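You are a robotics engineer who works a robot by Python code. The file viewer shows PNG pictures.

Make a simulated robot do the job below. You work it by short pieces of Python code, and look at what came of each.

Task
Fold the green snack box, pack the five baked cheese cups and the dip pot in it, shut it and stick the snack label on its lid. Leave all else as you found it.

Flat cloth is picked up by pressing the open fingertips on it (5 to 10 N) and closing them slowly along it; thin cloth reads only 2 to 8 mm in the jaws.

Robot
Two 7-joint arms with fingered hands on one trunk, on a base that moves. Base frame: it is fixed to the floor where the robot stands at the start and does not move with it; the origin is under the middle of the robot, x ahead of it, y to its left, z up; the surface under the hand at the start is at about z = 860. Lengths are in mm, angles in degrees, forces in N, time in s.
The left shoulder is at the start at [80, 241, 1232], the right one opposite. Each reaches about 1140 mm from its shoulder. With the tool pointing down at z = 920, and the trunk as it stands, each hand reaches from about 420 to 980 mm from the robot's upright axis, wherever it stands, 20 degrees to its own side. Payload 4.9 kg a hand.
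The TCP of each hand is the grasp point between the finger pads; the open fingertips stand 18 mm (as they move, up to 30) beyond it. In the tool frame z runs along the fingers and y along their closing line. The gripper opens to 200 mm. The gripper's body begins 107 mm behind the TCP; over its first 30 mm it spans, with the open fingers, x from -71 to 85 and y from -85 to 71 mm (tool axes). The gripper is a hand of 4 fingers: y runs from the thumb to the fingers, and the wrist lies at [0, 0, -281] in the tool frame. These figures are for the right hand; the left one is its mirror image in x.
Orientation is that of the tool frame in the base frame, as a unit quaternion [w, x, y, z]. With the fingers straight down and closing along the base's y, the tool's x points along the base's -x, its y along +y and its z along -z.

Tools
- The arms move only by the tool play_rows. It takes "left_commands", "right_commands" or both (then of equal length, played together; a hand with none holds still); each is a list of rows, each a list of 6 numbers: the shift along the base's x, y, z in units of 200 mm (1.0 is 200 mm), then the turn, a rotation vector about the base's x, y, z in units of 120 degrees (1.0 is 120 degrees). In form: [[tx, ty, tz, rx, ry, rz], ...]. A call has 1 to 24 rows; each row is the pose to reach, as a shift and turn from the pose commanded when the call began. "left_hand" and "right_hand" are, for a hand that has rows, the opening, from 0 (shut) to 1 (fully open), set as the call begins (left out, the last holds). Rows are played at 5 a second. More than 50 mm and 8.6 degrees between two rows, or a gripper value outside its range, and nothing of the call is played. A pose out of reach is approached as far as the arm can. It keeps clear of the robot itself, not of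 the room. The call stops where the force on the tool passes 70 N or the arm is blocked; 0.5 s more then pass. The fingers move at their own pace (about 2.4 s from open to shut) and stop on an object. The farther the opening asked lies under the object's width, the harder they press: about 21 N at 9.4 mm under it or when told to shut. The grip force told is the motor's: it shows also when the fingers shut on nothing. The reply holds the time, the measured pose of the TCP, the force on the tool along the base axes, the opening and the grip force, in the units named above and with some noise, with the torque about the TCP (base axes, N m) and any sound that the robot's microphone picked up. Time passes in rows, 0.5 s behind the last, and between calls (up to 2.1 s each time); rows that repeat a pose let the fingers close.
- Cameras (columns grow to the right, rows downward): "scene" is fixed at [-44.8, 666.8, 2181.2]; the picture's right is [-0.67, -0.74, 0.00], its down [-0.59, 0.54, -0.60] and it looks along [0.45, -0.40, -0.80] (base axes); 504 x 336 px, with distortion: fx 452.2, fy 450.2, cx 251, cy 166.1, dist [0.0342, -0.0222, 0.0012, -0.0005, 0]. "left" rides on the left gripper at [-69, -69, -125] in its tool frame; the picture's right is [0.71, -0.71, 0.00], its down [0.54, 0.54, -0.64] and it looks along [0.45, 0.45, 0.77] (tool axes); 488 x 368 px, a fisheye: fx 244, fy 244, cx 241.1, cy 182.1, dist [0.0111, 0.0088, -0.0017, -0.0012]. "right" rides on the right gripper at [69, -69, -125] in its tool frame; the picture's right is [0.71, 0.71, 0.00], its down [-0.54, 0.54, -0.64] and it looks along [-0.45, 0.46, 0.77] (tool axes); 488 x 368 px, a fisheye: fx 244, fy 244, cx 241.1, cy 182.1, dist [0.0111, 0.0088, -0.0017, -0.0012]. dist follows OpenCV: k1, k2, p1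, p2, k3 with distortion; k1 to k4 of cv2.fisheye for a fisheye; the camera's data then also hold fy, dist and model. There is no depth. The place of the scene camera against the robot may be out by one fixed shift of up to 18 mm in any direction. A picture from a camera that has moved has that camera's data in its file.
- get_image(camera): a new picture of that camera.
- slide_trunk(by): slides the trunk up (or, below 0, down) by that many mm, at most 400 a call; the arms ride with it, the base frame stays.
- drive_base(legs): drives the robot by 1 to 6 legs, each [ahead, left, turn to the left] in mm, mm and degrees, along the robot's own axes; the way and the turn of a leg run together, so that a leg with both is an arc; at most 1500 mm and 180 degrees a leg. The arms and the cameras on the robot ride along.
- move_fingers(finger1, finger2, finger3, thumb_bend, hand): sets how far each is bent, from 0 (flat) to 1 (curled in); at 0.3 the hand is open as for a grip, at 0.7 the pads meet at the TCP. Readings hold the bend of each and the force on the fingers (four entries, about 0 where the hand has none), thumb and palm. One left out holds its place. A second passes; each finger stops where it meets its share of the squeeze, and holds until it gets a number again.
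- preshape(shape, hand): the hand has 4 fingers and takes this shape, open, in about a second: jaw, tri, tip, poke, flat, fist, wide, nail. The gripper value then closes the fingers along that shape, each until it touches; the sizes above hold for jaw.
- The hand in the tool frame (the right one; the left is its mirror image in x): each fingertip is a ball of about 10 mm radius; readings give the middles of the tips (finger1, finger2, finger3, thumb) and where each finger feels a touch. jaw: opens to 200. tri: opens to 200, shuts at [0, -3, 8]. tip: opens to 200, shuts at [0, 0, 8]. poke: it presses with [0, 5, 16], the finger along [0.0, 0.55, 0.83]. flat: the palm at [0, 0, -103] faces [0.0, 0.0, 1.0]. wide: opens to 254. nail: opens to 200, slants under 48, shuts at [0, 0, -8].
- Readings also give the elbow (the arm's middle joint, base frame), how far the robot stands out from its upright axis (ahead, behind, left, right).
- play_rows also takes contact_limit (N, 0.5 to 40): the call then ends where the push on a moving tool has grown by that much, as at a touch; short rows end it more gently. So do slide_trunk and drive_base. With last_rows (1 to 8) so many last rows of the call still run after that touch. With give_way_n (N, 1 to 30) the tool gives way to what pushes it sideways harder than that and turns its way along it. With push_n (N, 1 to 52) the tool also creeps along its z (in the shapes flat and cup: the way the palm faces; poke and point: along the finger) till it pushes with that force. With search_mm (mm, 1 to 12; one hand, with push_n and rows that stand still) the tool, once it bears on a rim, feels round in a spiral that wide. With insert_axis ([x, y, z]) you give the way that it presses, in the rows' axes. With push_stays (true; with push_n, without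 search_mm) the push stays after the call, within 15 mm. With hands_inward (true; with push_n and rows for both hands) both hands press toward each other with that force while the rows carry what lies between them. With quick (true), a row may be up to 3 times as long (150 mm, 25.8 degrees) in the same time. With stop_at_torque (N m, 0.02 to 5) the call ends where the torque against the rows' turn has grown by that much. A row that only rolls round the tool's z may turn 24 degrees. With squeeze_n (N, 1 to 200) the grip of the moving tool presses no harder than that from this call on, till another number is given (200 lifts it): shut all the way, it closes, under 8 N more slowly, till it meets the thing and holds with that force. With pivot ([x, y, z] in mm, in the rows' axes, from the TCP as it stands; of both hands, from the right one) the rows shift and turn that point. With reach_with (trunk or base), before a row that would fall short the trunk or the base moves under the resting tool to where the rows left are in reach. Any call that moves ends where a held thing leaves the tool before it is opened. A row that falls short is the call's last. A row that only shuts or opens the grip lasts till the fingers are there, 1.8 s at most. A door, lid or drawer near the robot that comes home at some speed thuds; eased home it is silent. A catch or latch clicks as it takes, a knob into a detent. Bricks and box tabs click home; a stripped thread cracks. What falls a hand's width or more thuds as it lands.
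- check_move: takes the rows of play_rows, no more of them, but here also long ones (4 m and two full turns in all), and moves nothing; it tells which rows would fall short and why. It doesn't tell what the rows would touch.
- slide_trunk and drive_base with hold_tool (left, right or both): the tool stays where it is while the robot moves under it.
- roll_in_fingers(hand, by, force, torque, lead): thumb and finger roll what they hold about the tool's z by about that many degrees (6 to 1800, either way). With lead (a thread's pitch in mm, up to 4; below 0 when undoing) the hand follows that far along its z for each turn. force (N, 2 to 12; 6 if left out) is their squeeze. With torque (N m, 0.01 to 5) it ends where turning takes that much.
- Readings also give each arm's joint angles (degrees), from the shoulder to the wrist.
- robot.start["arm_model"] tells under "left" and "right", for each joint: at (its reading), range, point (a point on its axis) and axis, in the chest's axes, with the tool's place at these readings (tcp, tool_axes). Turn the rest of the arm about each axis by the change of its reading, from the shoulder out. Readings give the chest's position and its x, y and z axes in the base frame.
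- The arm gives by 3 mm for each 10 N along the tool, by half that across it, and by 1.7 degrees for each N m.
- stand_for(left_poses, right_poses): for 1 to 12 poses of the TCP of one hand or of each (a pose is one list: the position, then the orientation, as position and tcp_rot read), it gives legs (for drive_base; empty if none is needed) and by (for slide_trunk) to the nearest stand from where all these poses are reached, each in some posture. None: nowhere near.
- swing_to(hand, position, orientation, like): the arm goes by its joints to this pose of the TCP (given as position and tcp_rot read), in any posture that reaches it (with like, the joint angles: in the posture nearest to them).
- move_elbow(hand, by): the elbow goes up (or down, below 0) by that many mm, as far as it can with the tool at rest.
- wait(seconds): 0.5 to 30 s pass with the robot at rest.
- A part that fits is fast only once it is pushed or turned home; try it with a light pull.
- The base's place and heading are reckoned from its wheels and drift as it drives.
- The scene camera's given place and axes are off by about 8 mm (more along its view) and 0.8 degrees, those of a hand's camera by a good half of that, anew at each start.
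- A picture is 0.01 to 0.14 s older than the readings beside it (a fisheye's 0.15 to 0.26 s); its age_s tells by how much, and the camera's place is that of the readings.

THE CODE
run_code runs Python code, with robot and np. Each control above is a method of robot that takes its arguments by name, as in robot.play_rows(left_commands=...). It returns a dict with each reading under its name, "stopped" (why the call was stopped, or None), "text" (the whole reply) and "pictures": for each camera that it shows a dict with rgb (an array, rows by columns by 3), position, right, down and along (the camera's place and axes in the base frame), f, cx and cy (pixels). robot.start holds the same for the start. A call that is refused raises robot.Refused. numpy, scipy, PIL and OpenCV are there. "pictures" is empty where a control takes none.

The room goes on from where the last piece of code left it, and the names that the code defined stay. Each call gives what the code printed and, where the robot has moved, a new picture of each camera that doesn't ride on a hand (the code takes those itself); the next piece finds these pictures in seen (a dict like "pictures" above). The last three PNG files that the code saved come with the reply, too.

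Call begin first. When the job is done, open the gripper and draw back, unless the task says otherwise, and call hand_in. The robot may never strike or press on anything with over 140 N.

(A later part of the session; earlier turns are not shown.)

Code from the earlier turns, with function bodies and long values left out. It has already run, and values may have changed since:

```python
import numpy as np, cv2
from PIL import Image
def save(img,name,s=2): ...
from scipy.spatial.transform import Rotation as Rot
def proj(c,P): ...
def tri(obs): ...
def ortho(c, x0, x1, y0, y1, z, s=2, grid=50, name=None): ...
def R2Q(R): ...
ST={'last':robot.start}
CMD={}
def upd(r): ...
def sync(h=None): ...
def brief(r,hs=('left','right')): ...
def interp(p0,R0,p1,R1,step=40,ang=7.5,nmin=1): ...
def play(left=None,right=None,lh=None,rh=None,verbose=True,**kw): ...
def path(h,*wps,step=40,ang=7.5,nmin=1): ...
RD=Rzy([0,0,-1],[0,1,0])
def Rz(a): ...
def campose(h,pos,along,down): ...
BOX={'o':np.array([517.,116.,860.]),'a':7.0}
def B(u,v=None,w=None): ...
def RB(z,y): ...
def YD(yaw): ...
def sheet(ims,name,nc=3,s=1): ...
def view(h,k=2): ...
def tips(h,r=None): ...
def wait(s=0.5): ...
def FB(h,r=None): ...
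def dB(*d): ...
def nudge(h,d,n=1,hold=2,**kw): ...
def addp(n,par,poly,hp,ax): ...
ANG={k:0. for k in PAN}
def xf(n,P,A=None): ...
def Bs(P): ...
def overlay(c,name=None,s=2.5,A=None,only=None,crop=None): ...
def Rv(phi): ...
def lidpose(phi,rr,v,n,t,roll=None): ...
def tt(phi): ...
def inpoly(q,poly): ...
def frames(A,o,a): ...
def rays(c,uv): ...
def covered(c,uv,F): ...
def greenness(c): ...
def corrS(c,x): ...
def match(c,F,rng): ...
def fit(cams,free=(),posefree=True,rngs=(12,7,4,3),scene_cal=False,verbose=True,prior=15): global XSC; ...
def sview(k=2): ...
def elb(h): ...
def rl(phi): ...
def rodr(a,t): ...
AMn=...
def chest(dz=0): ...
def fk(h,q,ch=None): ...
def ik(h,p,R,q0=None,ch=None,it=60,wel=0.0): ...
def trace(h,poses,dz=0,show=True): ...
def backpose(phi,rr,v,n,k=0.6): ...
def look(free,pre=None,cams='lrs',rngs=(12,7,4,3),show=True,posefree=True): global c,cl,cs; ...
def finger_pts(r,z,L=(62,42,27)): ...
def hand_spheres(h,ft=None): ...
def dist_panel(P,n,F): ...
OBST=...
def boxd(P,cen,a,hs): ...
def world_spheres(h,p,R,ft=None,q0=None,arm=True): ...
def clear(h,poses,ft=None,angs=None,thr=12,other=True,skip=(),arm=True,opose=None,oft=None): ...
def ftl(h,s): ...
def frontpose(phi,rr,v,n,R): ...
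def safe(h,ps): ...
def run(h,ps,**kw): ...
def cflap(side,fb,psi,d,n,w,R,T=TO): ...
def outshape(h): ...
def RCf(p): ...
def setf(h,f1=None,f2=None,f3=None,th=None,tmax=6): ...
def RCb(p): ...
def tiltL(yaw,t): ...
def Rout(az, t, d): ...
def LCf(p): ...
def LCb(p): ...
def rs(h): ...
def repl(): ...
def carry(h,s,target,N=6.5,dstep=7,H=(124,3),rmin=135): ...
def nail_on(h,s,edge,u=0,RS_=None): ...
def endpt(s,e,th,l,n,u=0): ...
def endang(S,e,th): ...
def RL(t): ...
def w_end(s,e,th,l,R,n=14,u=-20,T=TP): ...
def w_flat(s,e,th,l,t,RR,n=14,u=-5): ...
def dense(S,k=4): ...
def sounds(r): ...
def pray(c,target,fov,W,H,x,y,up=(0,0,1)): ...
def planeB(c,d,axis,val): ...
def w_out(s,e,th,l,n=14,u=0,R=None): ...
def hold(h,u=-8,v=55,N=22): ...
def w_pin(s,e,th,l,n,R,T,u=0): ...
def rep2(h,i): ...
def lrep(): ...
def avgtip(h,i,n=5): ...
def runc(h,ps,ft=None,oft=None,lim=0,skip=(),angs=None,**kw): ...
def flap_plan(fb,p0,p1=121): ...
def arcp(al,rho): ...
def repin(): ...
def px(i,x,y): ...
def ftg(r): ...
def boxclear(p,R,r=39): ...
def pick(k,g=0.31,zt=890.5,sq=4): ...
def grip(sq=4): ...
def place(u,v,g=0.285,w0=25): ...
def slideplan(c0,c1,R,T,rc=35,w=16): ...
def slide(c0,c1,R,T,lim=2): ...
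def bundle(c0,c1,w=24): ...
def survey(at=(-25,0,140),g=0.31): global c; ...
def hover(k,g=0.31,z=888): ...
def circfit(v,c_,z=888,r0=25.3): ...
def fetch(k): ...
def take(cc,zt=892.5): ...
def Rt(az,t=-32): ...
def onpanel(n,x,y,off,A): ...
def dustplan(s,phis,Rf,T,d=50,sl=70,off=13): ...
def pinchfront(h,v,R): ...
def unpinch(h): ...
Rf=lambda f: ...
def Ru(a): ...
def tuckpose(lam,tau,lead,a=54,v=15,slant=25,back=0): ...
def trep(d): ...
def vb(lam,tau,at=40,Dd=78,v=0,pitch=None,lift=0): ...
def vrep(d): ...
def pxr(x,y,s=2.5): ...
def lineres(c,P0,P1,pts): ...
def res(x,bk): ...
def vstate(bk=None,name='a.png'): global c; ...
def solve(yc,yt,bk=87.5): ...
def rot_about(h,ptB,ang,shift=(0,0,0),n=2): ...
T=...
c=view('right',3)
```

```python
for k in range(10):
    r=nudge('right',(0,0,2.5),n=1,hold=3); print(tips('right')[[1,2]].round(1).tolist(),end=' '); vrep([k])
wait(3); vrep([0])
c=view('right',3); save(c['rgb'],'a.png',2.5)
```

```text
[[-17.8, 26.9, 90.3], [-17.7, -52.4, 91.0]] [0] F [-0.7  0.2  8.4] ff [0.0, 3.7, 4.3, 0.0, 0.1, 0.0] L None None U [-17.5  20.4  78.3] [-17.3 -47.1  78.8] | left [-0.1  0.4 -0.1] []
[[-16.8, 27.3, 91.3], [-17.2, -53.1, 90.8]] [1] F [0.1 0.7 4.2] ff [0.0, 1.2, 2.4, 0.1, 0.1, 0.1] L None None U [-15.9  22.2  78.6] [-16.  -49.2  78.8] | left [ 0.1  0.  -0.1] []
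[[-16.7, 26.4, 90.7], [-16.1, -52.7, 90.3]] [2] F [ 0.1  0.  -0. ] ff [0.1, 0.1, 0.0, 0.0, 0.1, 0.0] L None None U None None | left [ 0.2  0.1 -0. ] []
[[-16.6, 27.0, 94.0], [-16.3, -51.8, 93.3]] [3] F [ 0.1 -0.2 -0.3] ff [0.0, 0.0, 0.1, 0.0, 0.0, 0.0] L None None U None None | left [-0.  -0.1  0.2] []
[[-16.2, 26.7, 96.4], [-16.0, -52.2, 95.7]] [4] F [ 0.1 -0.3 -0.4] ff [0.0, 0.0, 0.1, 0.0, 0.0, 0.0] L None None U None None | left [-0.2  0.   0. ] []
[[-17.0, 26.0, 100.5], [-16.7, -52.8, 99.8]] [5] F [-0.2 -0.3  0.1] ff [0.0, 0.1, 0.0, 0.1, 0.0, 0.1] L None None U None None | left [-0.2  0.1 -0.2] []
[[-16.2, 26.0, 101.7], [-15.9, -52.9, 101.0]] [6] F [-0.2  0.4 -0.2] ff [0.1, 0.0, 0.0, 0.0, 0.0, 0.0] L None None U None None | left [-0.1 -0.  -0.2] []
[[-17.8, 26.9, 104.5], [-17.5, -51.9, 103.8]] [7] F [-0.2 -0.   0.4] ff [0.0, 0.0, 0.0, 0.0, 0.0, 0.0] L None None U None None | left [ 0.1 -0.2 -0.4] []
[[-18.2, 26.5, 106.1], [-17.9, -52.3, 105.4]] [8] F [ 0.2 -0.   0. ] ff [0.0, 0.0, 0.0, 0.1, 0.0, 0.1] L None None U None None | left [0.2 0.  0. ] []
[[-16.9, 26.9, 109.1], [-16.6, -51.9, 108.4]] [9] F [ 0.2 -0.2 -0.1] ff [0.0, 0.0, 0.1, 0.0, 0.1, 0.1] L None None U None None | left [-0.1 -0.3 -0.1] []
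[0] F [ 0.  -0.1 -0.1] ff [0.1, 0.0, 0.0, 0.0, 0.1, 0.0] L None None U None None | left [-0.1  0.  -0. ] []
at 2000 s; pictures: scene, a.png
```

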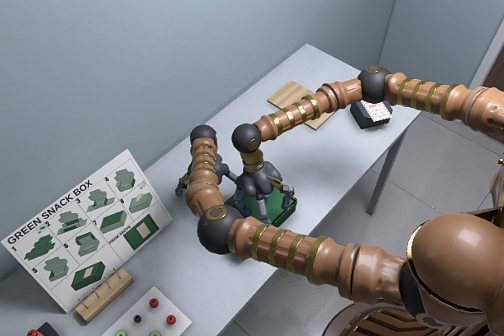

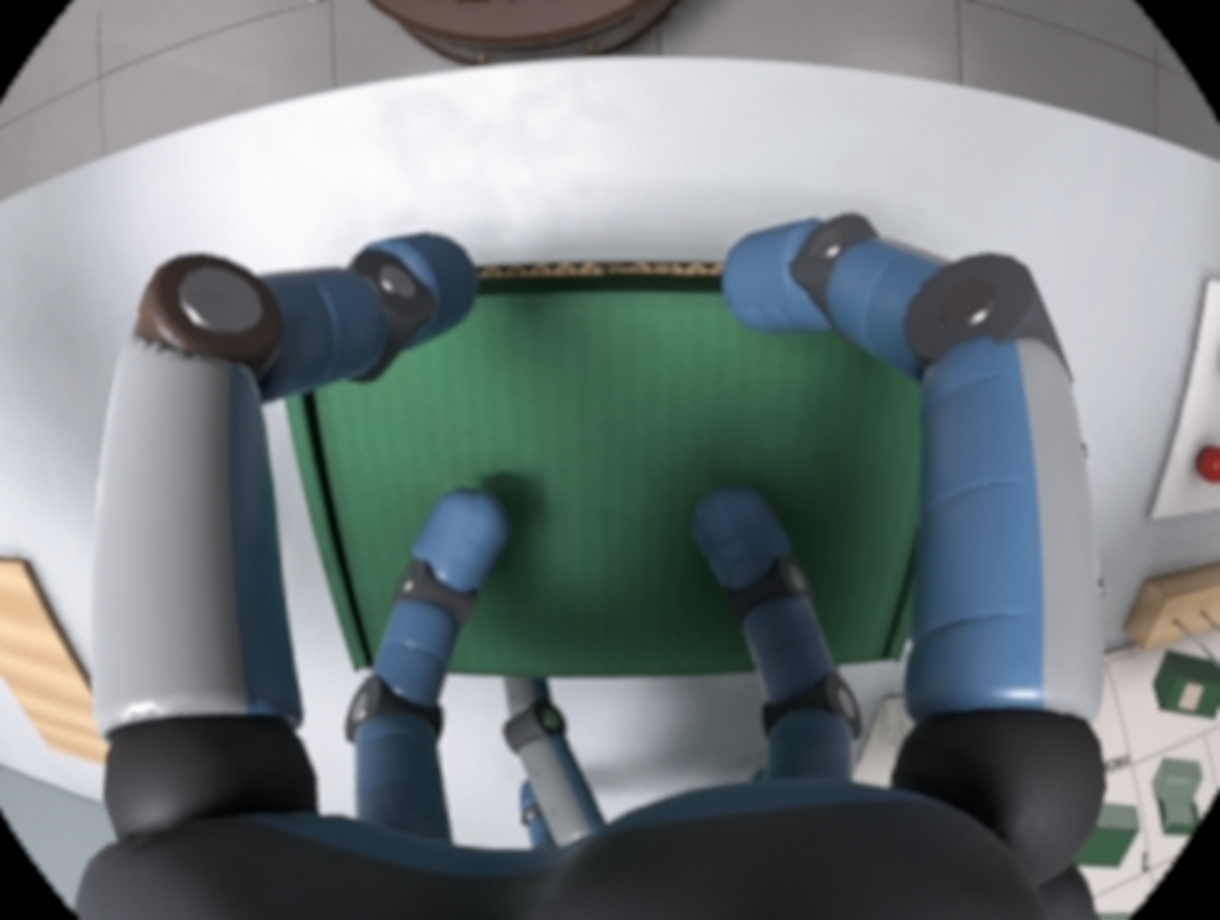

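```python
ANG.update(back=87.5,lid=93.5,tuck=86,dL=90,dR=90)
p,R=CMD['right']; runc('right',path('right',(p+dB(-10,0,30),R),(B(-60,-120,190),YD(-45)),(B(-40,-300,220),YD(-45))))
nudge('left',(15,0,5),n=3); rs('left'); p,R=CMD['left']
runc('left',path('left',(p+[0,0,130],R),step=20)); play(left=[CMD['left']]*10,lh=0.3,verbose=False)
runc('left',path('left',(B(150,100,230),R),(B(0,230,220),R),(B(-60,280,220),R)),lim=10)
VL=[]
Rl=Rz(-25-45)*RD
for p in [(500,-480,1060),(540,-540,1040),(570,-500,1050)]:
    runc('right',path('right',(np.array(p,float),Rl)),ft=ftg(110),rh=1.0,lim=20); wait(1); VL.append(view('right',3))
print(elb('right'))
sheet([v['rgb'] for v in VL],'a.png',2,s=1.7)
```

```text
right n 9 joint margin (21, 0) | 
left n 7 joint margin (35, 6) | back-f2T 10@2, back-f1T 10@2
left n 10 joint margin (32, 2) | 
right n 9 joint margin (18, 8) | 
right n 2 joint margin (18, 0) | 
right n 2 joint margin (22, 0) | 
[-422. -786.  486.]
at 2024 s; pictures: scene, a.png
```

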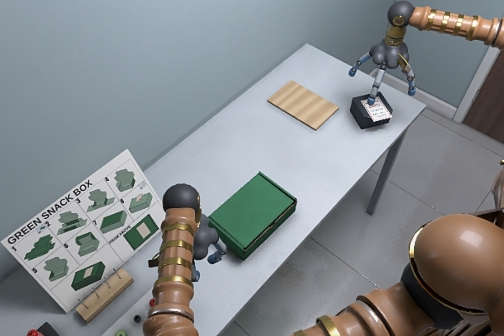

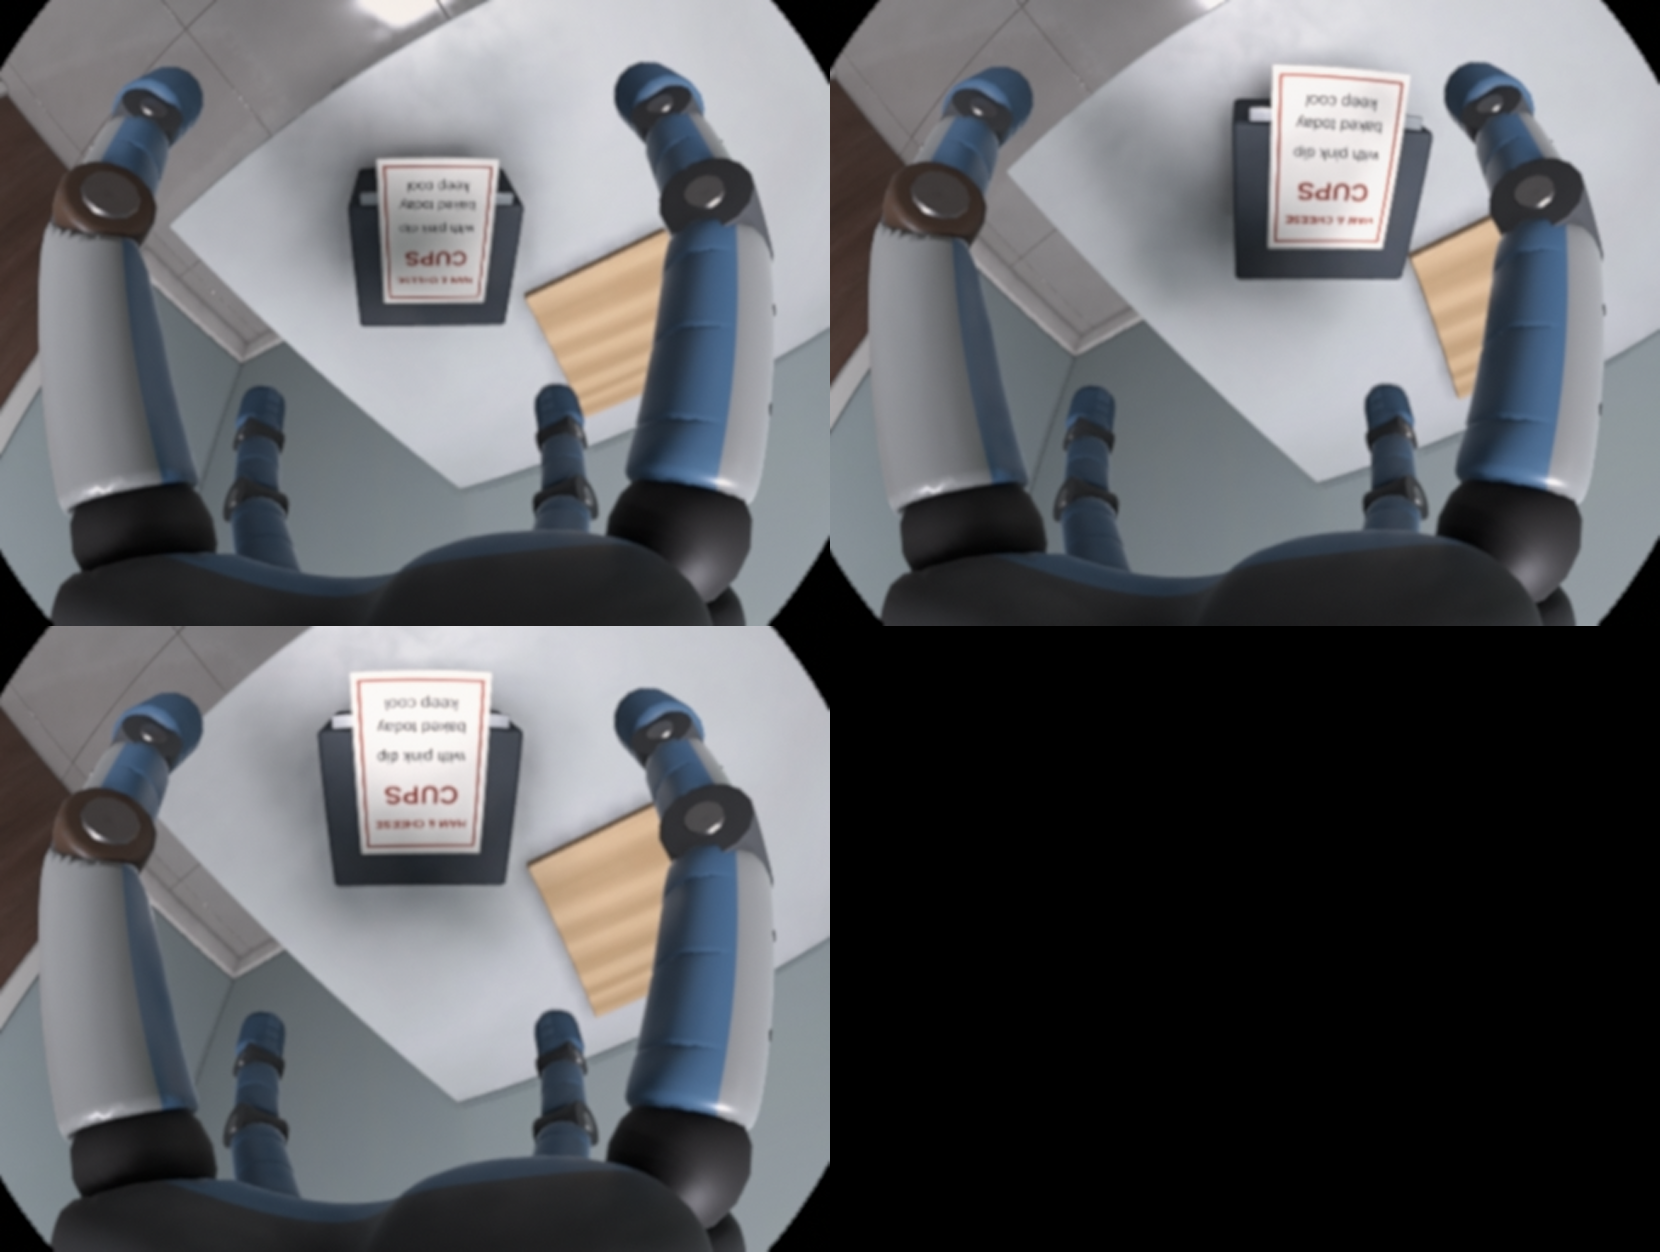

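```python
def pxl(i,x,y): return (VL[i],(x-830*(i%2)+0.5)/1.7-0.5,(y-626*(i//2)+0.5)/1.7-0.5)
OL={'nR':[(0,376,159),(1,1272,65),(2,350,673)],'nL':[(0,499,159),(1,1411,74),(2,492,673)],'fR':[(0,384,302),(1,1268,248),(2,361,853)],'fL':[(0,484,302),(1,1383,248),(2,480,852)],
'dfR':[(0,359,325),(1,1235,279),(2,335,886)],'dfL':[(0,504,324),(1,1402,279),(2,505,885)],'dnR':[(0,348,207),(1,1232,123),(2,318,733)],'dnL':[(0,524,207),(1,1433,132),(2,523,732)],
'barR':[(0,360,193),(1,1250,107),(2,333,716)],'barL':[(0,513,193),(1,1422,116),(2,509,715)]}
LP={}
for k,o in OL.items():
    res=tri([pxl(*x) for x in o]); LP[k]=res[0]; print(k,res[0].round(1),[x.tolist() for x in res[1]])
nm=(LP['nR']+LP['nL'])/2; fm=(LP['fR']+LP['fL'])/2; d=fm-nm
print(np.linalg.norm(d),np.degrees(np.arctan2(d[1],d[0])),np.linalg.norm(LP['nR']-LP['nL']),np.linalg.norm(LP['fR']-LP['fL']))
```

```text
nR [ 480.8 -492.1  938.9] [[0.6, -0.5], [0.5, 0.1], [-1.2, 0.5]]
nL [ 511.9 -423.5  940.3] [[0.7, -0.3], [0.3, 0.5], [-1.1, -0.2]]
fR [ 582.5 -539.3  939.1] [[0.5, -0.1], [0.0, -0.3], [-0.6, 0.4]]
fL [ 612.4 -470.1  942.3] [[0.5, -0.4], [0.4, 0.2], [-1.0, 0.3]]
dfR [ 599.7 -571.   932.4] [[0.9, -0.2], [-0.2, -0.1], [-0.9, 0.3]]
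dfL [ 645.5 -462.9  938.5] [[0.8, 0.1], [-0.1, -0.1], [-0.9, -0.1]]
dnR [ 502.5 -525.   935.7] [[0.2, -0.7], [0.8, 0.6], [-1.1, 0.3]]
dnL [ 550.  -419.2  939.3] [[0.3, -0.7], [0.7, 1.0], [-1.1, -0.2]]
barR [ 497.9 -512.6  935.7] [[0.9, -0.4], [0.3, 0.3], [-1.3, 0.3]]
barL [ 538.4 -422.9  937.8] [[0.3, -0.5], [0.5, 0.5], [-0.9, 0.0]]
111.45165893837876 -24.902738422913238 75.31750082784134 75.44765488766622
at 2024 s; pictures: none, as the robot has not moved
```

```python
LA=-24.9; LN=np.array([496.4,-457.8,939.5])
def Rlab(az,pitch,roll=0):
    # tool z along azimuth az, pitched down; roll 0 = camera on top
    z=np.array([np.cos(np.radians(az))*np.cos(np.radians(pitch)),np.sin(np.radians(az))*np.cos(np.radians(pitch)),-np.sin(np.radians(pitch))])
    up=np.array([0,0,1.])-z*z[2]; up/=np.linalg.norm(up); d=np.array([1,-1,0])/2**.5
    M=np.stack([up,np.cross(z,up),z],1)@np.stack([d,np.cross([0,0,1],d),[0,0,1]],1).T
    return Rot.from_matrix(M)*Rot.from_euler('z',roll,degrees=True)
TT=np.array([0,0,8.]); el=Rz(LA).apply([1,0,0])
def pk_pose(s,dz=0,pitch=10,roll=0): R=Rlab(LA,pitch,roll); return (LN+el*s+[0,0,dz]-R.apply(TT),R)
def pl_pose(u,w,pitch=20,roll=0,v=-20): R=Rlab(BOX['a'],pitch,roll); return (B(u,v,w)-R.apply(TT),R)
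def P7(p,R): return list(map(float,p))+list(map(float,R2Q(R)))
for roll in [0,90,-90]:
    r=robot.stand_for(right_poses=[P7(*pk_pose(12,roll=roll)),P7(*pk_pose(-100,30,roll=roll)),P7(*pl_pose(-40,113,roll=roll)),P7(*pl_pose(-80,130,roll=roll))]); print(roll,r.get('text',r))
```

```text
0 legs: []
by: 0.0
90 legs: []
by: 0.0
-90 legs: []
by: 0.0
at 2024 s; pictures: scene
```

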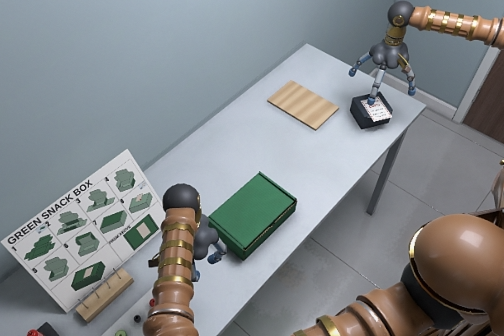

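```python
c0,Cm=chest()
def tr2(poses,ch,q=None):
    worst=99; els=[]
    for p,R in poses:
        q,err,mg,P=ik('right',p,R,q,ch,it=25); worst=min(worst,mg if err<2 else -err); els.append(P[3])
    return worst,q,np.array(els)
for roll in [0,90,-90]:
  for back,left,dz in [(0,0,0),(120,0,-150),(200,0,-200),(200,100,-200),(200,0,-330)]:
    ch=(c0+Cm@np.array([-back,left,0.])+[0,0,dz],Cm)
    p0=np.array([430,-440,1080.]); R0=Rz(-70)*RD
    Ra=Rz(-70+{0:-180,90:-90,-90:90}[roll])*RD
    seq=interp(p0,R0,p0,Rz(-70+{0:-90,90:-45,-90:45}[roll])*RD,60,20,1); seq+=interp(*seq[-1],p0,Ra,60,20,1)
    for w in [pk_pose(-70,60,roll=roll),pk_pose(12,roll=roll)]: seq+=interp(*seq[-1],*w,60,15,1)
    w1,q,e1=tr2(seq,ch); seq2=interp(*seq[-1],*pk_pose(-100,60,roll=roll),60,15,1)
    for w in [pl_pose(-70,160,roll=roll),pl_pose(-40,113,roll=roll),pl_pose(-90,113,roll=roll)]: seq2+=interp(*seq2[-1],*w,80,15,1)
    w2,q2,e2=tr2(seq2,ch,q)
    print(roll,(back,left,dz),round(w1),q.round(0),e1[-1].round(0),'|',round(w2),q2.round(0),e2[-1].round(0))
```

```text
0 (0, 0, 0) -392 [ 107.   45. -147.  116.  -72.  -62.  172.] [   1. -528. 1105.] | -366 [  88.    9. -147.  116.  -57.  -77.  172.] [  53. -266.  997.]
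0 (120, 0, -150) -509 [  90.   69. -126.  125.  149.   78.   57.] [  -2. -650. 1111.] | 2 [ 15.  20. -72. 119. 139.  87.   8.] [  75. -233.  879.]
0 (200, 0, -200) -658 [ 30.   3. -11. 120. 160.  45. -27.] [-114. -278.  800.] | 4 [-11.  21. -35. 113. 142.  80.  -4.] [   2. -178.  840.]
0 (200, 100, -200) -575 [  88.   73. -113.  114.  160.   64.   54.] [ -78. -573. 1099.] | 1 [ 20.  20. -58. 122. 151.  79.  -6.] [ -10. -164.  833.]
0 (200, 0, -330) -133 [ 53.  17. -38. 129. -16. -66. 155.] [ -43. -356.  696.] | 1 [-37.  30.  -3. 117. -39. -86. 158.] [  7. -78. 748.]
90 (0, 0, 0) -111 [ 102.   62. -147.  117.  126.   75.  160.] [  18. -613. 1203.] | -189 [  48.   19. -122.  115.  128.   88.  120.] [ 146. -290. 1015.]
90 (120, 0, -150) -52 [107. -36. -62. 126.  21. -38. 172.] [-21. -16. 919.] | -88 [ 74. -66. -70. 119. -17. -19. 172.] [-225.  132. 1099.]
90 (200, 0, -200) 3 [-48.  60. 109. 120.  20. -45. 146.] [  72.   31. 1011.] | 7 [-91.  89. 112. 113.   7. -19. 131.] [-208.  185. 1221.]
90 (200, 100, -200) 2 [-33.  58. 104. 114.  20. -53. 145.] [120.  51. 998.] | 9 [-87.  85. 111. 122.   2. -33. 138.] [-189.  283. 1190.]
90 (200, 0, -330) -112 [ 59.  18. -45. 129. 164.  67.  68.] [ -45. -374.  699.] | 1 [-22.  32. -22. 117. 145.  91.  75.] [  50. -116.  754.]
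-90 (0, 0, 0) -112 [ 102.   62. -147.  117.  126.   75.  -20.] [  18. -613. 1203.] | -189 [  48.   19. -122.  115.  128.   88.  -60.] [ 146. -290. 1015.]
-90 (120, 0, -150) 1 [ 87. -18. -53. 125.   0. -35.  31.] [ -84. -133.  861.] | 2 [ 67. -42. -88. 119. -52. -40.  52.] [-215.   26.  962.]
-90 (200, 0, -200) 2 [ 80.   6. -64. 120. -22. -47.  69.] [-119. -310.  802.] | 7 [  85.  -41. -104.  113.  -49.  -46.   48.] [-202.   42.  915.]
-90 (200, 100, -200) 3 [ 72.  10. -46. 114.  -8. -43.  59.] [-113. -249.  810.] | 9 [ 27.  26. -69. 122. -27. -83.  91.] [  24. -196.  850.]
-90 (200, 0, -330) 4 [ 72.  25. -62. 129. -16. -69.  77.] [ -51. -431.  717.] | 1 [ -6.  37. -42. 117. -28. -97.  84.] [ 105. -164.  777.]
at 2024 s; pictures: none, as the robot has not moved
```

```python
print(AMn['right']['rng'].T, ST['last']['right_joint angles'])
for roll in [0,90,-90]:
  for back,left,dz in [(300,100,0),(300,100,-150),(380,150,0),(380,150,-150),(380,150,-250)]:
    ch=(c0+Cm@np.array([-back,left,0.])+[0,0,dz],Cm)
    p0=np.array([430,-440,1080.])+Cm@np.array([-back,left,0.])+[0,0,dz*0.5]; R0=Rz(-70)*RD
    Rm=Rlab(LA,35,-90 if roll<=0 else 90)
    pm=pk_pose(-70,90)[0]
    seq=interp(p0,R0,pm,Rm,60,15,1)
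    for w in [pk_pose(-70,60,roll=roll),pk_pose(12,roll=roll)]: seq+=interp(*seq[-1],*w,60,15,1)
    w1,q,e1=tr2(seq,ch); seq2=interp(*seq[-1],*pk_pose(-100,60,roll=roll),60,15,1)
    for w in [pl_pose(-70,160,roll=roll),pl_pose(-40,113,roll=roll),pl_pose(-90,113,roll=roll)]: seq2+=interp(*seq2[-1],*w,80,15,1)
    w2,q2,e2=tr2(seq2,ch,q)
    print(roll,(back,left,dz),round(w1),q.round(0),e1[-1].round(0),'|',round(w2),q2.round(0),e2[-1].round(0))
```

```text
[[-107.  -66. -147.    2. -164. -115. -172.]
 [ 107.  124.  147.  147.  164.  115.  172.]] [82.9, 77.9, -93.1, 100.8, 77.8, -89.4, 6.2]
0 (300, 100, 0) 7 [ 15.  14.  14.  77. -27. -12. 159.] [-140. -204. 1022.] | 2 [-57.  16.  40.  91. -40. -38. 167.] [-200.  -53. 1023.]
0 (300, 100, -150) 11 [ 48.  17. -28.  96. -19. -35. 161.] [-144. -271.  880.] | 8 [-26.  18.   1. 104. -31. -59. 162.] [-137.  -79.  883.]
0 (380, 150, 0) 10 [ 16.  29.  20.  56. -26.  -4. 152.] [-125. -186. 1074.] | 15 [-44.  24.  38.  80. -32. -30. 153.] [-225.   10. 1048.]
0 (380, 150, -150) 12 [ 32.  28.  -9.  77. -17. -27. 156.] [-145. -235.  921.] | 16 [-22.  25.   7.  94. -25. -52. 155.] [-176.  -29.  907.]
0 (380, 150, -250) 13 [ 38.  33. -17.  86. -12. -39. 155.] [-129. -265.  840.] | 17 [-16.  31.  -2. 100. -21. -64. 153.] [-130.  -30.  834.]
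90 (300, 100, 0) 18 [  66.   65. -122.   77.  -32.  -58.  -11.] [ -49. -495. 1235.] | 22 [  28.   55. -105.   91.  -19.  -71.  -39.] [  65. -265. 1180.]
90 (300, 100, -150) 18 [  70.   79. -119.   96.  -18.  -63.  -19.] [ -53. -545. 1190.] | 26 [  27.   74. -106.  105.   -1.  -81.  -37.] [ 129. -282. 1163.]
90 (380, 150, 0) 19 [  56.   64. -117.   56.  -32.  -46.   -5.] [ -79. -405. 1235.] | 26 [  26.   63. -108.   80.  -13.  -61.  -32.] [  13. -226. 1234.]
90 (380, 150, -150) 19 [  64.   75. -113.   77.  -18.  -51.  -21.] [-102. -473. 1168.] | 33 [  29.   76. -105.   94.    1.  -69.  -38.] [  43. -258. 1179.]
90 (380, 150, -250) 19 [  68.   80. -105.   86.   -8.  -52.  -33.] [-117. -497. 1108.] | 30 [ 31.  83. -99. 100.  10. -72. -43.] [  51. -271. 1131.]
-90 (300, 100, 0) 10 [ 75.  31. -81.  77. -50. -33. 130.] [-156. -381. 1067.] | 7 [ 30.  33. -83.  91. -31. -61. 118.] [ -41. -234. 1073.]
-90 (300, 100, -150) 11 [ 79.  41. -84.  96. -26. -46. 113.] [-152. -443.  960.] | 14 [ 29.  42. -78. 105. -19. -75. 108.] [  12. -247.  967.]
-90 (380, 150, 0) 11 [ 55.  38. -62.  56. -57. -25. 141.] [-149. -327. 1105.] | 29 [ 27.  36. -72.  80. -28. -51. 115.] [-103. -188. 1091.]
-90 (380, 150, -150) 13 [ 66.  47. -74.  77. -26. -39. 118.] [-161. -402. 1000.] | 27 [ 30.  49. -77.  94. -12. -66. 110.] [ -41. -228. 1007.]
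-90 (380, 150, -250) 13 [ 69.  57. -79.  86. -13. -48. 116.] [-150. -450.  961.] | 28 [ 30.  61. -78. 100.  -1. -74. 112.] [   7. -249.  984.]
at 2024 s; pictures: none, as the robot has not moved
```

```python
play(right=[CMD['right']]*4,rh=1.0,verbose=False); play(left=[CMD['left']]*8,lh=1.0,verbose=False)
pl_,Rl_=campose('left',(400,520,1290),(-0.85,-0.15,-0.55),(0,0,1))
ps=path('left',(np.array([400,480,1150.]),YD(90)),(np.array([330,500,1180.]),YD(50)),(pl_,Rl_))
print(pl_.round(0)); runc('left',ps,lim=20); wait(1); cl=view('left')
ortho(cl,-1600,400,-900,1100,0,s=0.5,grid=200,name='b.png'); save(np.ascontiguousarray(cl['rgb'][::-1,::-1]),'a.png',2)
```

```text
[ 271.  497. 1200.]
left n 16 joint margin (19, 12) |
at 2034 s; pictures: scene, b.png, a.png
```

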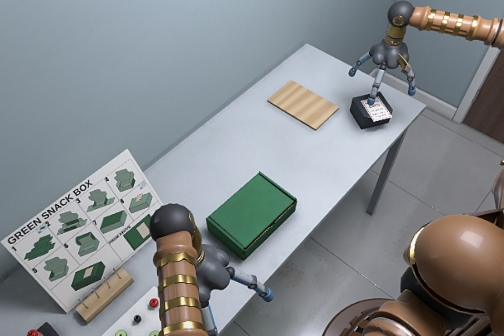

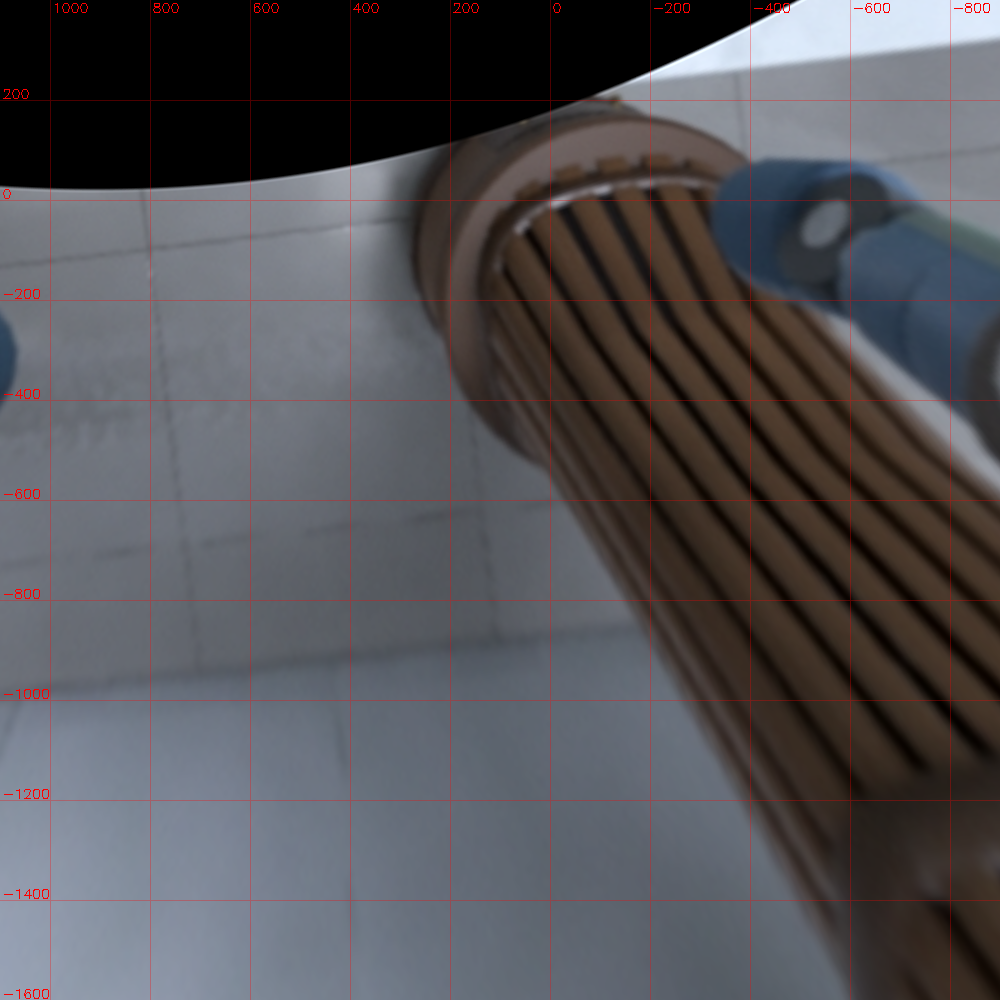

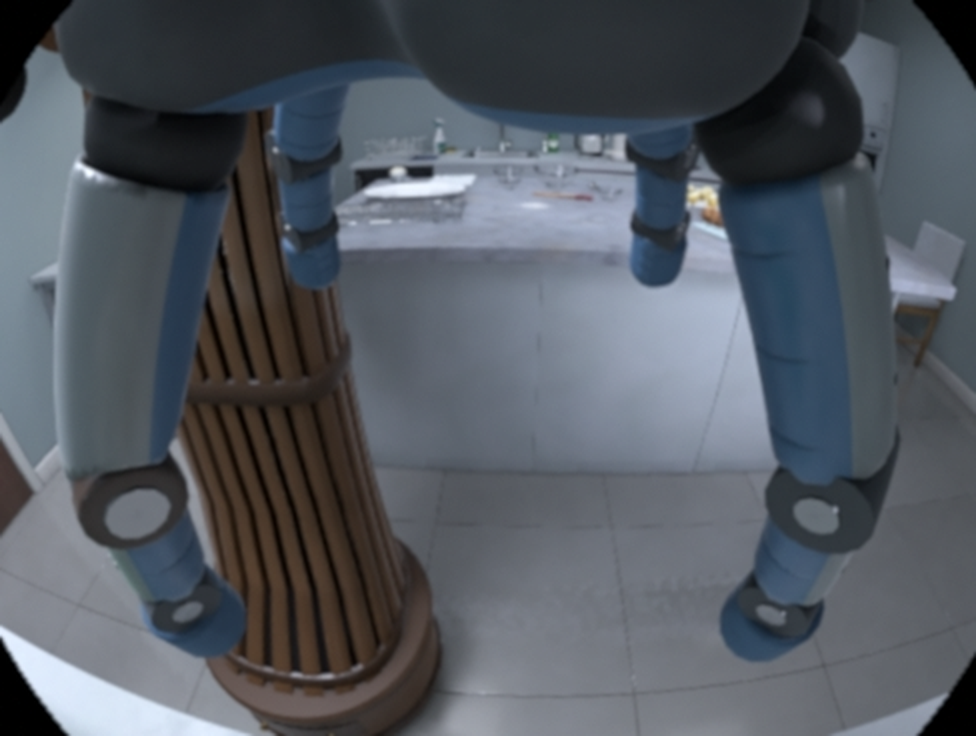

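```python
ps=path('left',(np.array([330,500,1180.]),YD(50)),(np.array([440,400,1120.]),YD(80))); runc('left',ps,lim=20)
c0,Cm=chest(); xyh=ST['last']['robot x, y, heading']; print(xyh,c0)
def chat(x,y,hd,dz):
    Q=Rz(hd-xyh[2]).as_matrix(); return (np.array([x,y,c0[2]+dz])+Q@np.r_[c0[:2]-xyh[:2],0],Q@Cm),Q
for x,y,hd,dz in [(-330,60,-10,-100),(-330,100,-20,-100),(-350,120,-10,-100),(-350,120,-20,-150),(-300,100,-30,-100)]:
    ch,Q=chat(x,y,hd,dz); roll=90
    pc,Rc=CMD['right']; p0=np.array([x,y,dz])+Q@(pc-np.r_[xyh[:2],0]); R0=Rot.from_matrix(Q)*Rc
    seq=interp(p0,R0,pk_pose(-90,130)[0],Rlab(LA,45,135),60,15,1)
    for w in [pk_pose(-70,40,roll=roll),pk_pose(12,roll=roll)]: seq+=interp(*seq[-1],*w,60,15,1)
    w1,q,e1=tr2(seq,ch); seq2=interp(*seq[-1],*pk_pose(-100,60,roll=roll),60,15,1)
    for w in [pl_pose(-70,160,roll=roll),pl_pose(-40,113,roll=roll),pl_pose(-90,113,roll=roll)]: seq2+=interp(*seq2[-1],*w,80,15,1)
    w2,q2,e2=tr2(seq2,ch,q)
    ql,err,mg,Pl=ik('left',B(50,60,130),YD(90),None,ch)
    print((x,y,hd,dz),p0.round(0),round(w1),q.round(0),e1[-1].round(0),'|',round(w2),q2.round(0),e2[-1].round(0),'| left',round(err),round(mg),ql.round(0))
```

```text
left n 8 joint margin (19, 2) | 
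[-85.9, -5.9, 8.0] [ -82.7  -10.1 1450.6]
(-330, 60, -10, -100) [ 141. -613.  950.] 20 [  47.   76. -123.   89.  -21.  -64.  -14.] [ -36. -535. 1222.] | 24 [   7.   69. -107.   97.   -6.  -78.  -36.] [ 111. -275. 1179.] | left 0 32 [ 34.  86. -96.  57. -90.  83.  38.]
(-330, 100, -20, -100) [  17. -644.  950.] 23 [  35.   75. -121.   79.  -21.  -56.  -12.] [ -67. -485. 1218.] | 26 [  -0.   73. -109.   94.   -4.  -71.  -33.] [  71. -259. 1204.] | left 0 32 [ 47.  87. -97.  68. -90.  83.  45.]
(-350, 120, -10, -100) [ 121. -553.  950.] 24 [  50.   75. -121.   82.  -23.  -55.  -13.] [ -71. -483. 1214.] | 25 [  14.   71. -109.  100.   -6.  -73.  -35.] [  82. -266. 1191.] | left 0 31 [ 25.  86. -95.  47. -89.  84.  37.]
(-350, 120, -20, -150) [  -3. -624.  900.] 27 [  36.   79. -119.   79.  -17.  -53.  -15.] [ -84. -474. 1199.] | 28 [   1.   80. -109.   96.    2.  -70.  -33.] [  62. -255. 1207.] | left 0 29 [ 44.  90. -95.  62. -88.  86.  43.]
(-300, 100, -30, -100) [ -87. -693.  950.] 24 [  24.   75. -120.   76.  -21.  -54.  -12.] [ -73. -472. 1217.] | 26 [ -11.   74. -109.   92.   -3.  -69.  -33.] [  59. -253. 1211.] | left 0 33 [ 67.  88. -98.  84. -91.  82.  52.]
at 2036 s; pictures: scene
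```

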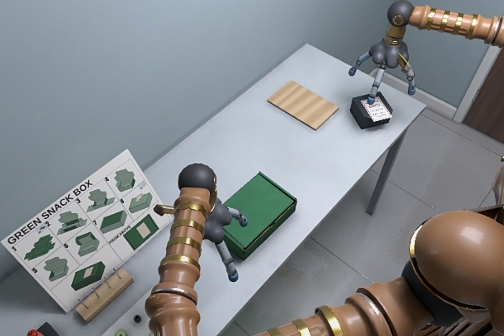

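```python
pl_,Rl_=campose('left',(515,400,1075),(0.75,0.08,-0.45),(0,0,1))
print(pl_.round(0),Rl_.apply([0,0,1]).round(2))
Rb=YD(-135)
for nm,(p,R) in {'a':(np.array([590,380,1010.]),YD(150)),'b':(np.array([585,370,990.]),YD(180)),'c':(np.array([560,380,1000.]),YD(160))}.items():
    print(nm,(p+R.apply([-69,-69,-125])).round(0),end=' '); clear('left',path('left',(p,R)),ft=ftl('left',ftg(110)),thr=60)
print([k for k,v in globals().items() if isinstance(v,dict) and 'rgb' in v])
```

```text
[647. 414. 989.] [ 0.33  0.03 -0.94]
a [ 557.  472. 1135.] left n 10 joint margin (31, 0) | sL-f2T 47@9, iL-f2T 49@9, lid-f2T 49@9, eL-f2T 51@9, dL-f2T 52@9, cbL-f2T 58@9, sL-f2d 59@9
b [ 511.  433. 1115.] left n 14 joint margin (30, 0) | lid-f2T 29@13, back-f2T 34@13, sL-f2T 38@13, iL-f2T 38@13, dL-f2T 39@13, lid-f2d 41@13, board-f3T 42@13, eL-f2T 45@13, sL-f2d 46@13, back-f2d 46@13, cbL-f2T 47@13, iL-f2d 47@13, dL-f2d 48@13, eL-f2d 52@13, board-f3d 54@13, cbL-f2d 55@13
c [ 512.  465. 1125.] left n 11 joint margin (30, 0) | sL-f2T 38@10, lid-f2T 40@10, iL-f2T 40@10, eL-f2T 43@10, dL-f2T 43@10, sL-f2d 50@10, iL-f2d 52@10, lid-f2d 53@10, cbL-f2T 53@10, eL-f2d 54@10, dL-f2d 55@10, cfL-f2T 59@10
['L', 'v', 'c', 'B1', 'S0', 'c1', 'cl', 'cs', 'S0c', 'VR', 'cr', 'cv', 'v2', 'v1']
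at 2036 s; pictures: none, as the robot has not moved
```

```python
ps=path('left',(np.array([500,400,1080.]),YD(130)),(np.array([570,420,1020.]),YD(182))); runc('left',ps,lim=25); wait(1); cl=view('left',4)
def boardview(c,y0,y1,z0,z1,s=5,name='a.png'):
    ys=np.arange(y1,y0,-1/s); zs=np.arange(z1,z0,-1/s); Z,Y=np.meshgrid(zs,ys,indexing='ij')
    Pb=np.stack([np.full_like(Y,-3),Y,Z],-1).reshape(-1,3)
    W=np.array([674,554,860.])+Rz(6.6).apply(Rot.from_euler('y',29,degrees=True).apply(Pb))
    uv=proj(c,W).reshape(*Y.shape,2).astype(np.float32); im=cv2.remap(c['rgb'],uv[...,0],uv[...,1],cv2.INTER_CUBIC); Image.fromarray(im).save(name); return im
im=boardview(cl,-220,20,0,180); save(cl['rgb'],'b.png',2)
```

```text
left n 14 joint margin (30, 0) |
at 2041 s; pictures: scene, a.png, b.png
```

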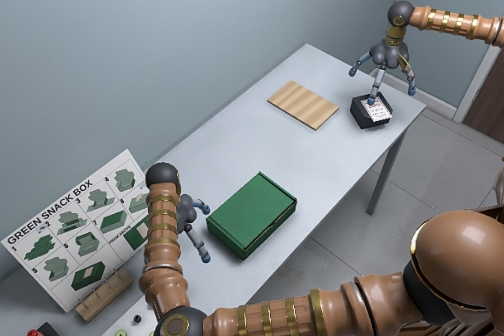

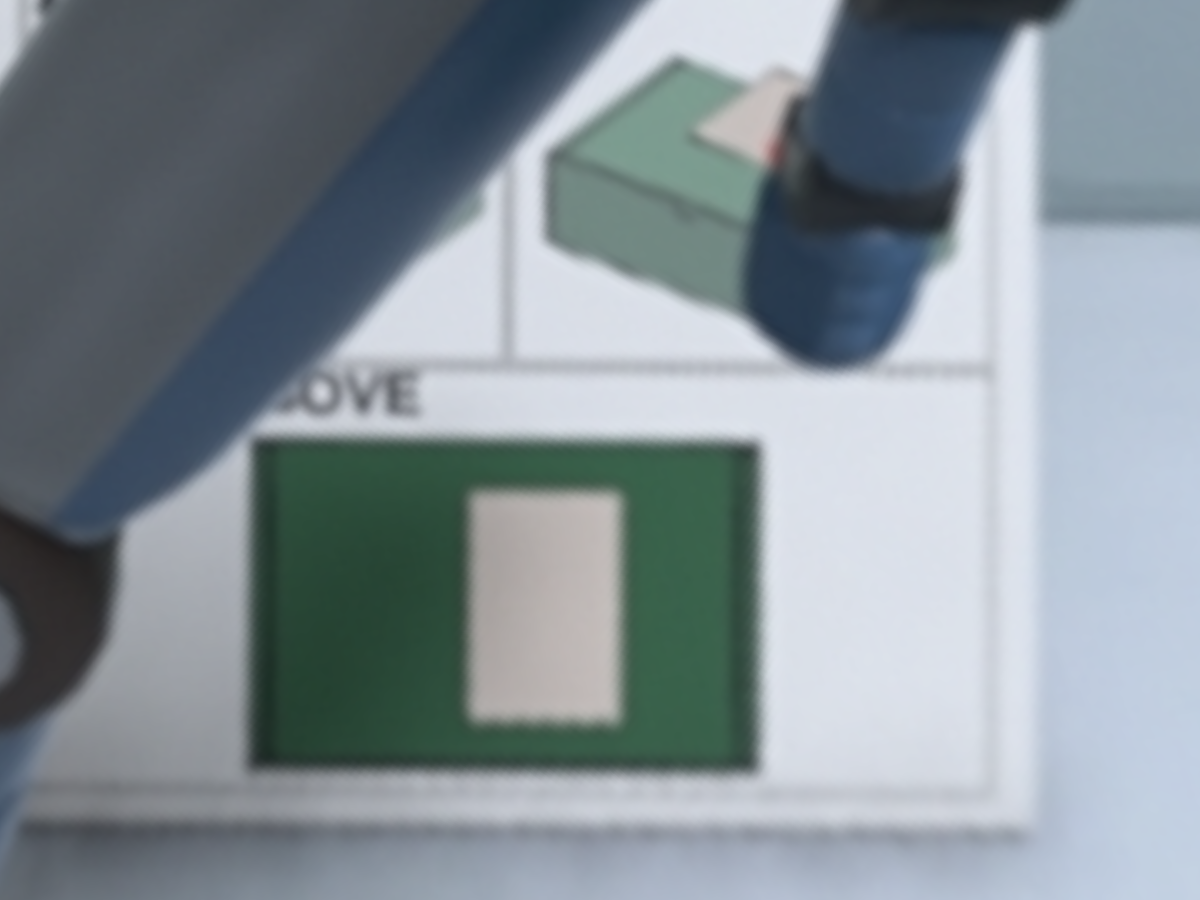

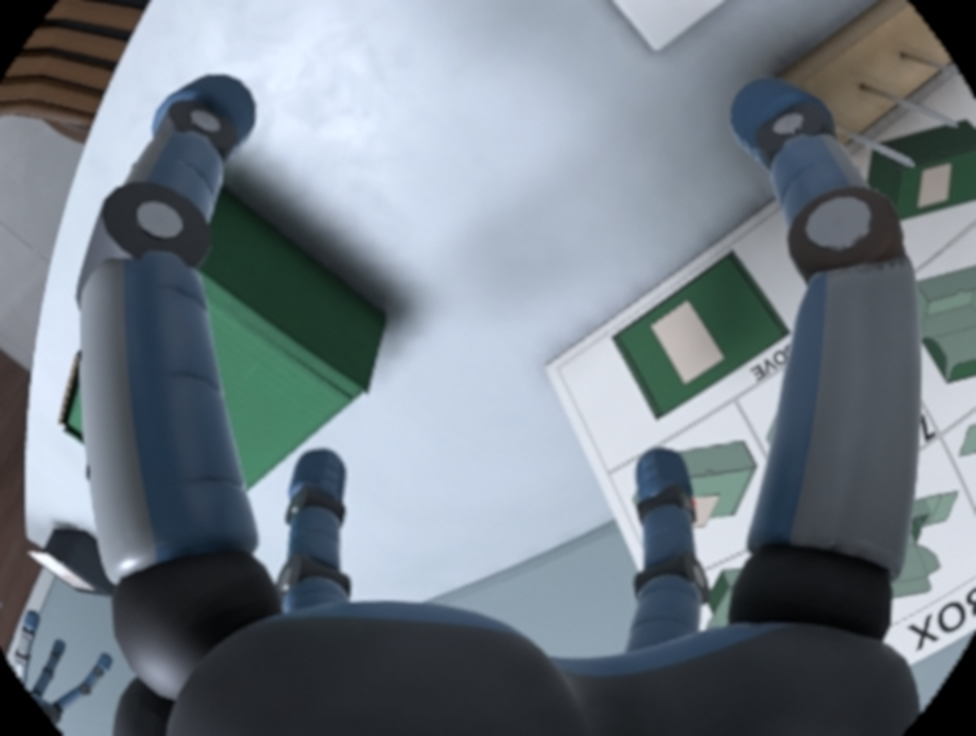

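```python
play(left=[CMD['left']]*6,lh=0.3,verbose=False); play(right=[CMD['right']]*6,rh=0.2,verbose=False)
runc('left',path('left',(np.array([520,420,1120.]),YD(150)),(np.array([470,420,1160.]),YD(120))),lim=20)
runc('right',path('right',(np.array([560,-400,1170.]),Rl)),lim=20)
xyh=ST['last']['robot x, y, heading']; d=Rz(-xyh[2]).apply([-310-xyh[0],100-xyh[1],0]); print(d)
r=upd(robot.drive_base(legs=[[float(d[0]),float(d[1]),0],[0,0,float(-22-xyh[2])]])); print(r['stopped'],r['robot x, y, heading'],sounds(r))
r=upd(robot.slide_trunk(by=-100)); sync(); brief(r); print(r['chest position'],r['stands out'])
```

```text
left n 9 joint margin (28, 7) | 
right n 4 joint margin (23, 2) | 
[-206.99650651  135.93121898    0.        ]
None [-316.0, 102.5, -21.3] []
t 2058.0 stopped: None
  left [ 382.6  202.  1061.8] z [ 0. -0. -1.] y [-1.  -0.1  0. ] F [0.0, -0.1, -0.3] w 61.2 gf 0.0 ff [0.0, 0.0, 0.0, 0.0, 0.0, 0.0]
  right [  60.4 -557.6 1071.3] z [-0.  0. -1.] y [ 0.99 -0.16 -0.  ] F [-0.2, -0.8, 0.0] w 39.6 gf 0.0 ff [0.1, 0.1, 0.0, 0.0, 0.1, 0.1]
[-309.3, 97.6, 1348.3] [700.0, 300.0, 709.0, 749.0]
at 2058 s; pictures: scene
```

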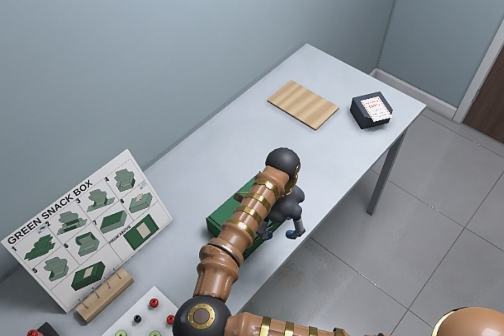

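```python
runc('left',path('left',(B(-10,200,190),YD(120))),lim=20)
OBST['label']=((574,-494,860),-24.9,(55,60,80))
VL=[]
ps=path('right',(pk_pose(-90,130)[0],Rlab(LA,45,135))); runc('right',ps,lim=20)
for s,dz,pt in [(-30,70,30),(-50,30,10),(-35,2,10)]:
    runc('right',path('right',pk_pose(s,dz,pitch=pt,roll=90)),lim=8); wait(1); VL.append(view('right',3))
print(elb('right'),ST['last']['right_joint angles'])
ims=[]
for v in VL:
    im=np.ascontiguousarray(cv2.resize(v['rgb'],None,fx=1.7,fy=1.7,interpolation=cv2.INTER_CUBIC))
    for k in ['nR','nL','fR','fL']:
        q=(proj(v,LP[k])+.5)*1.7-.5; cv2.circle(im,(int(round(q[0])),int(round(q[1]))),3,(255,0,255),1)
    ims.append(im)
sheet(ims,'a.png',2)
```

```text
left n 6 joint margin (28, 0) | 
right n 12 joint margin (22, 0) | 
right n 7 joint margin (31, 6) | 
right n 3 joint margin (27, 2) | 
right n 1 joint margin (26, 0) | 
[-684. -624.  343.] [41.3, 73.0, -120.5, 90.6, -24.4, -61.7, -17.5]
at 2072 s; pictures: scene, a.png
```

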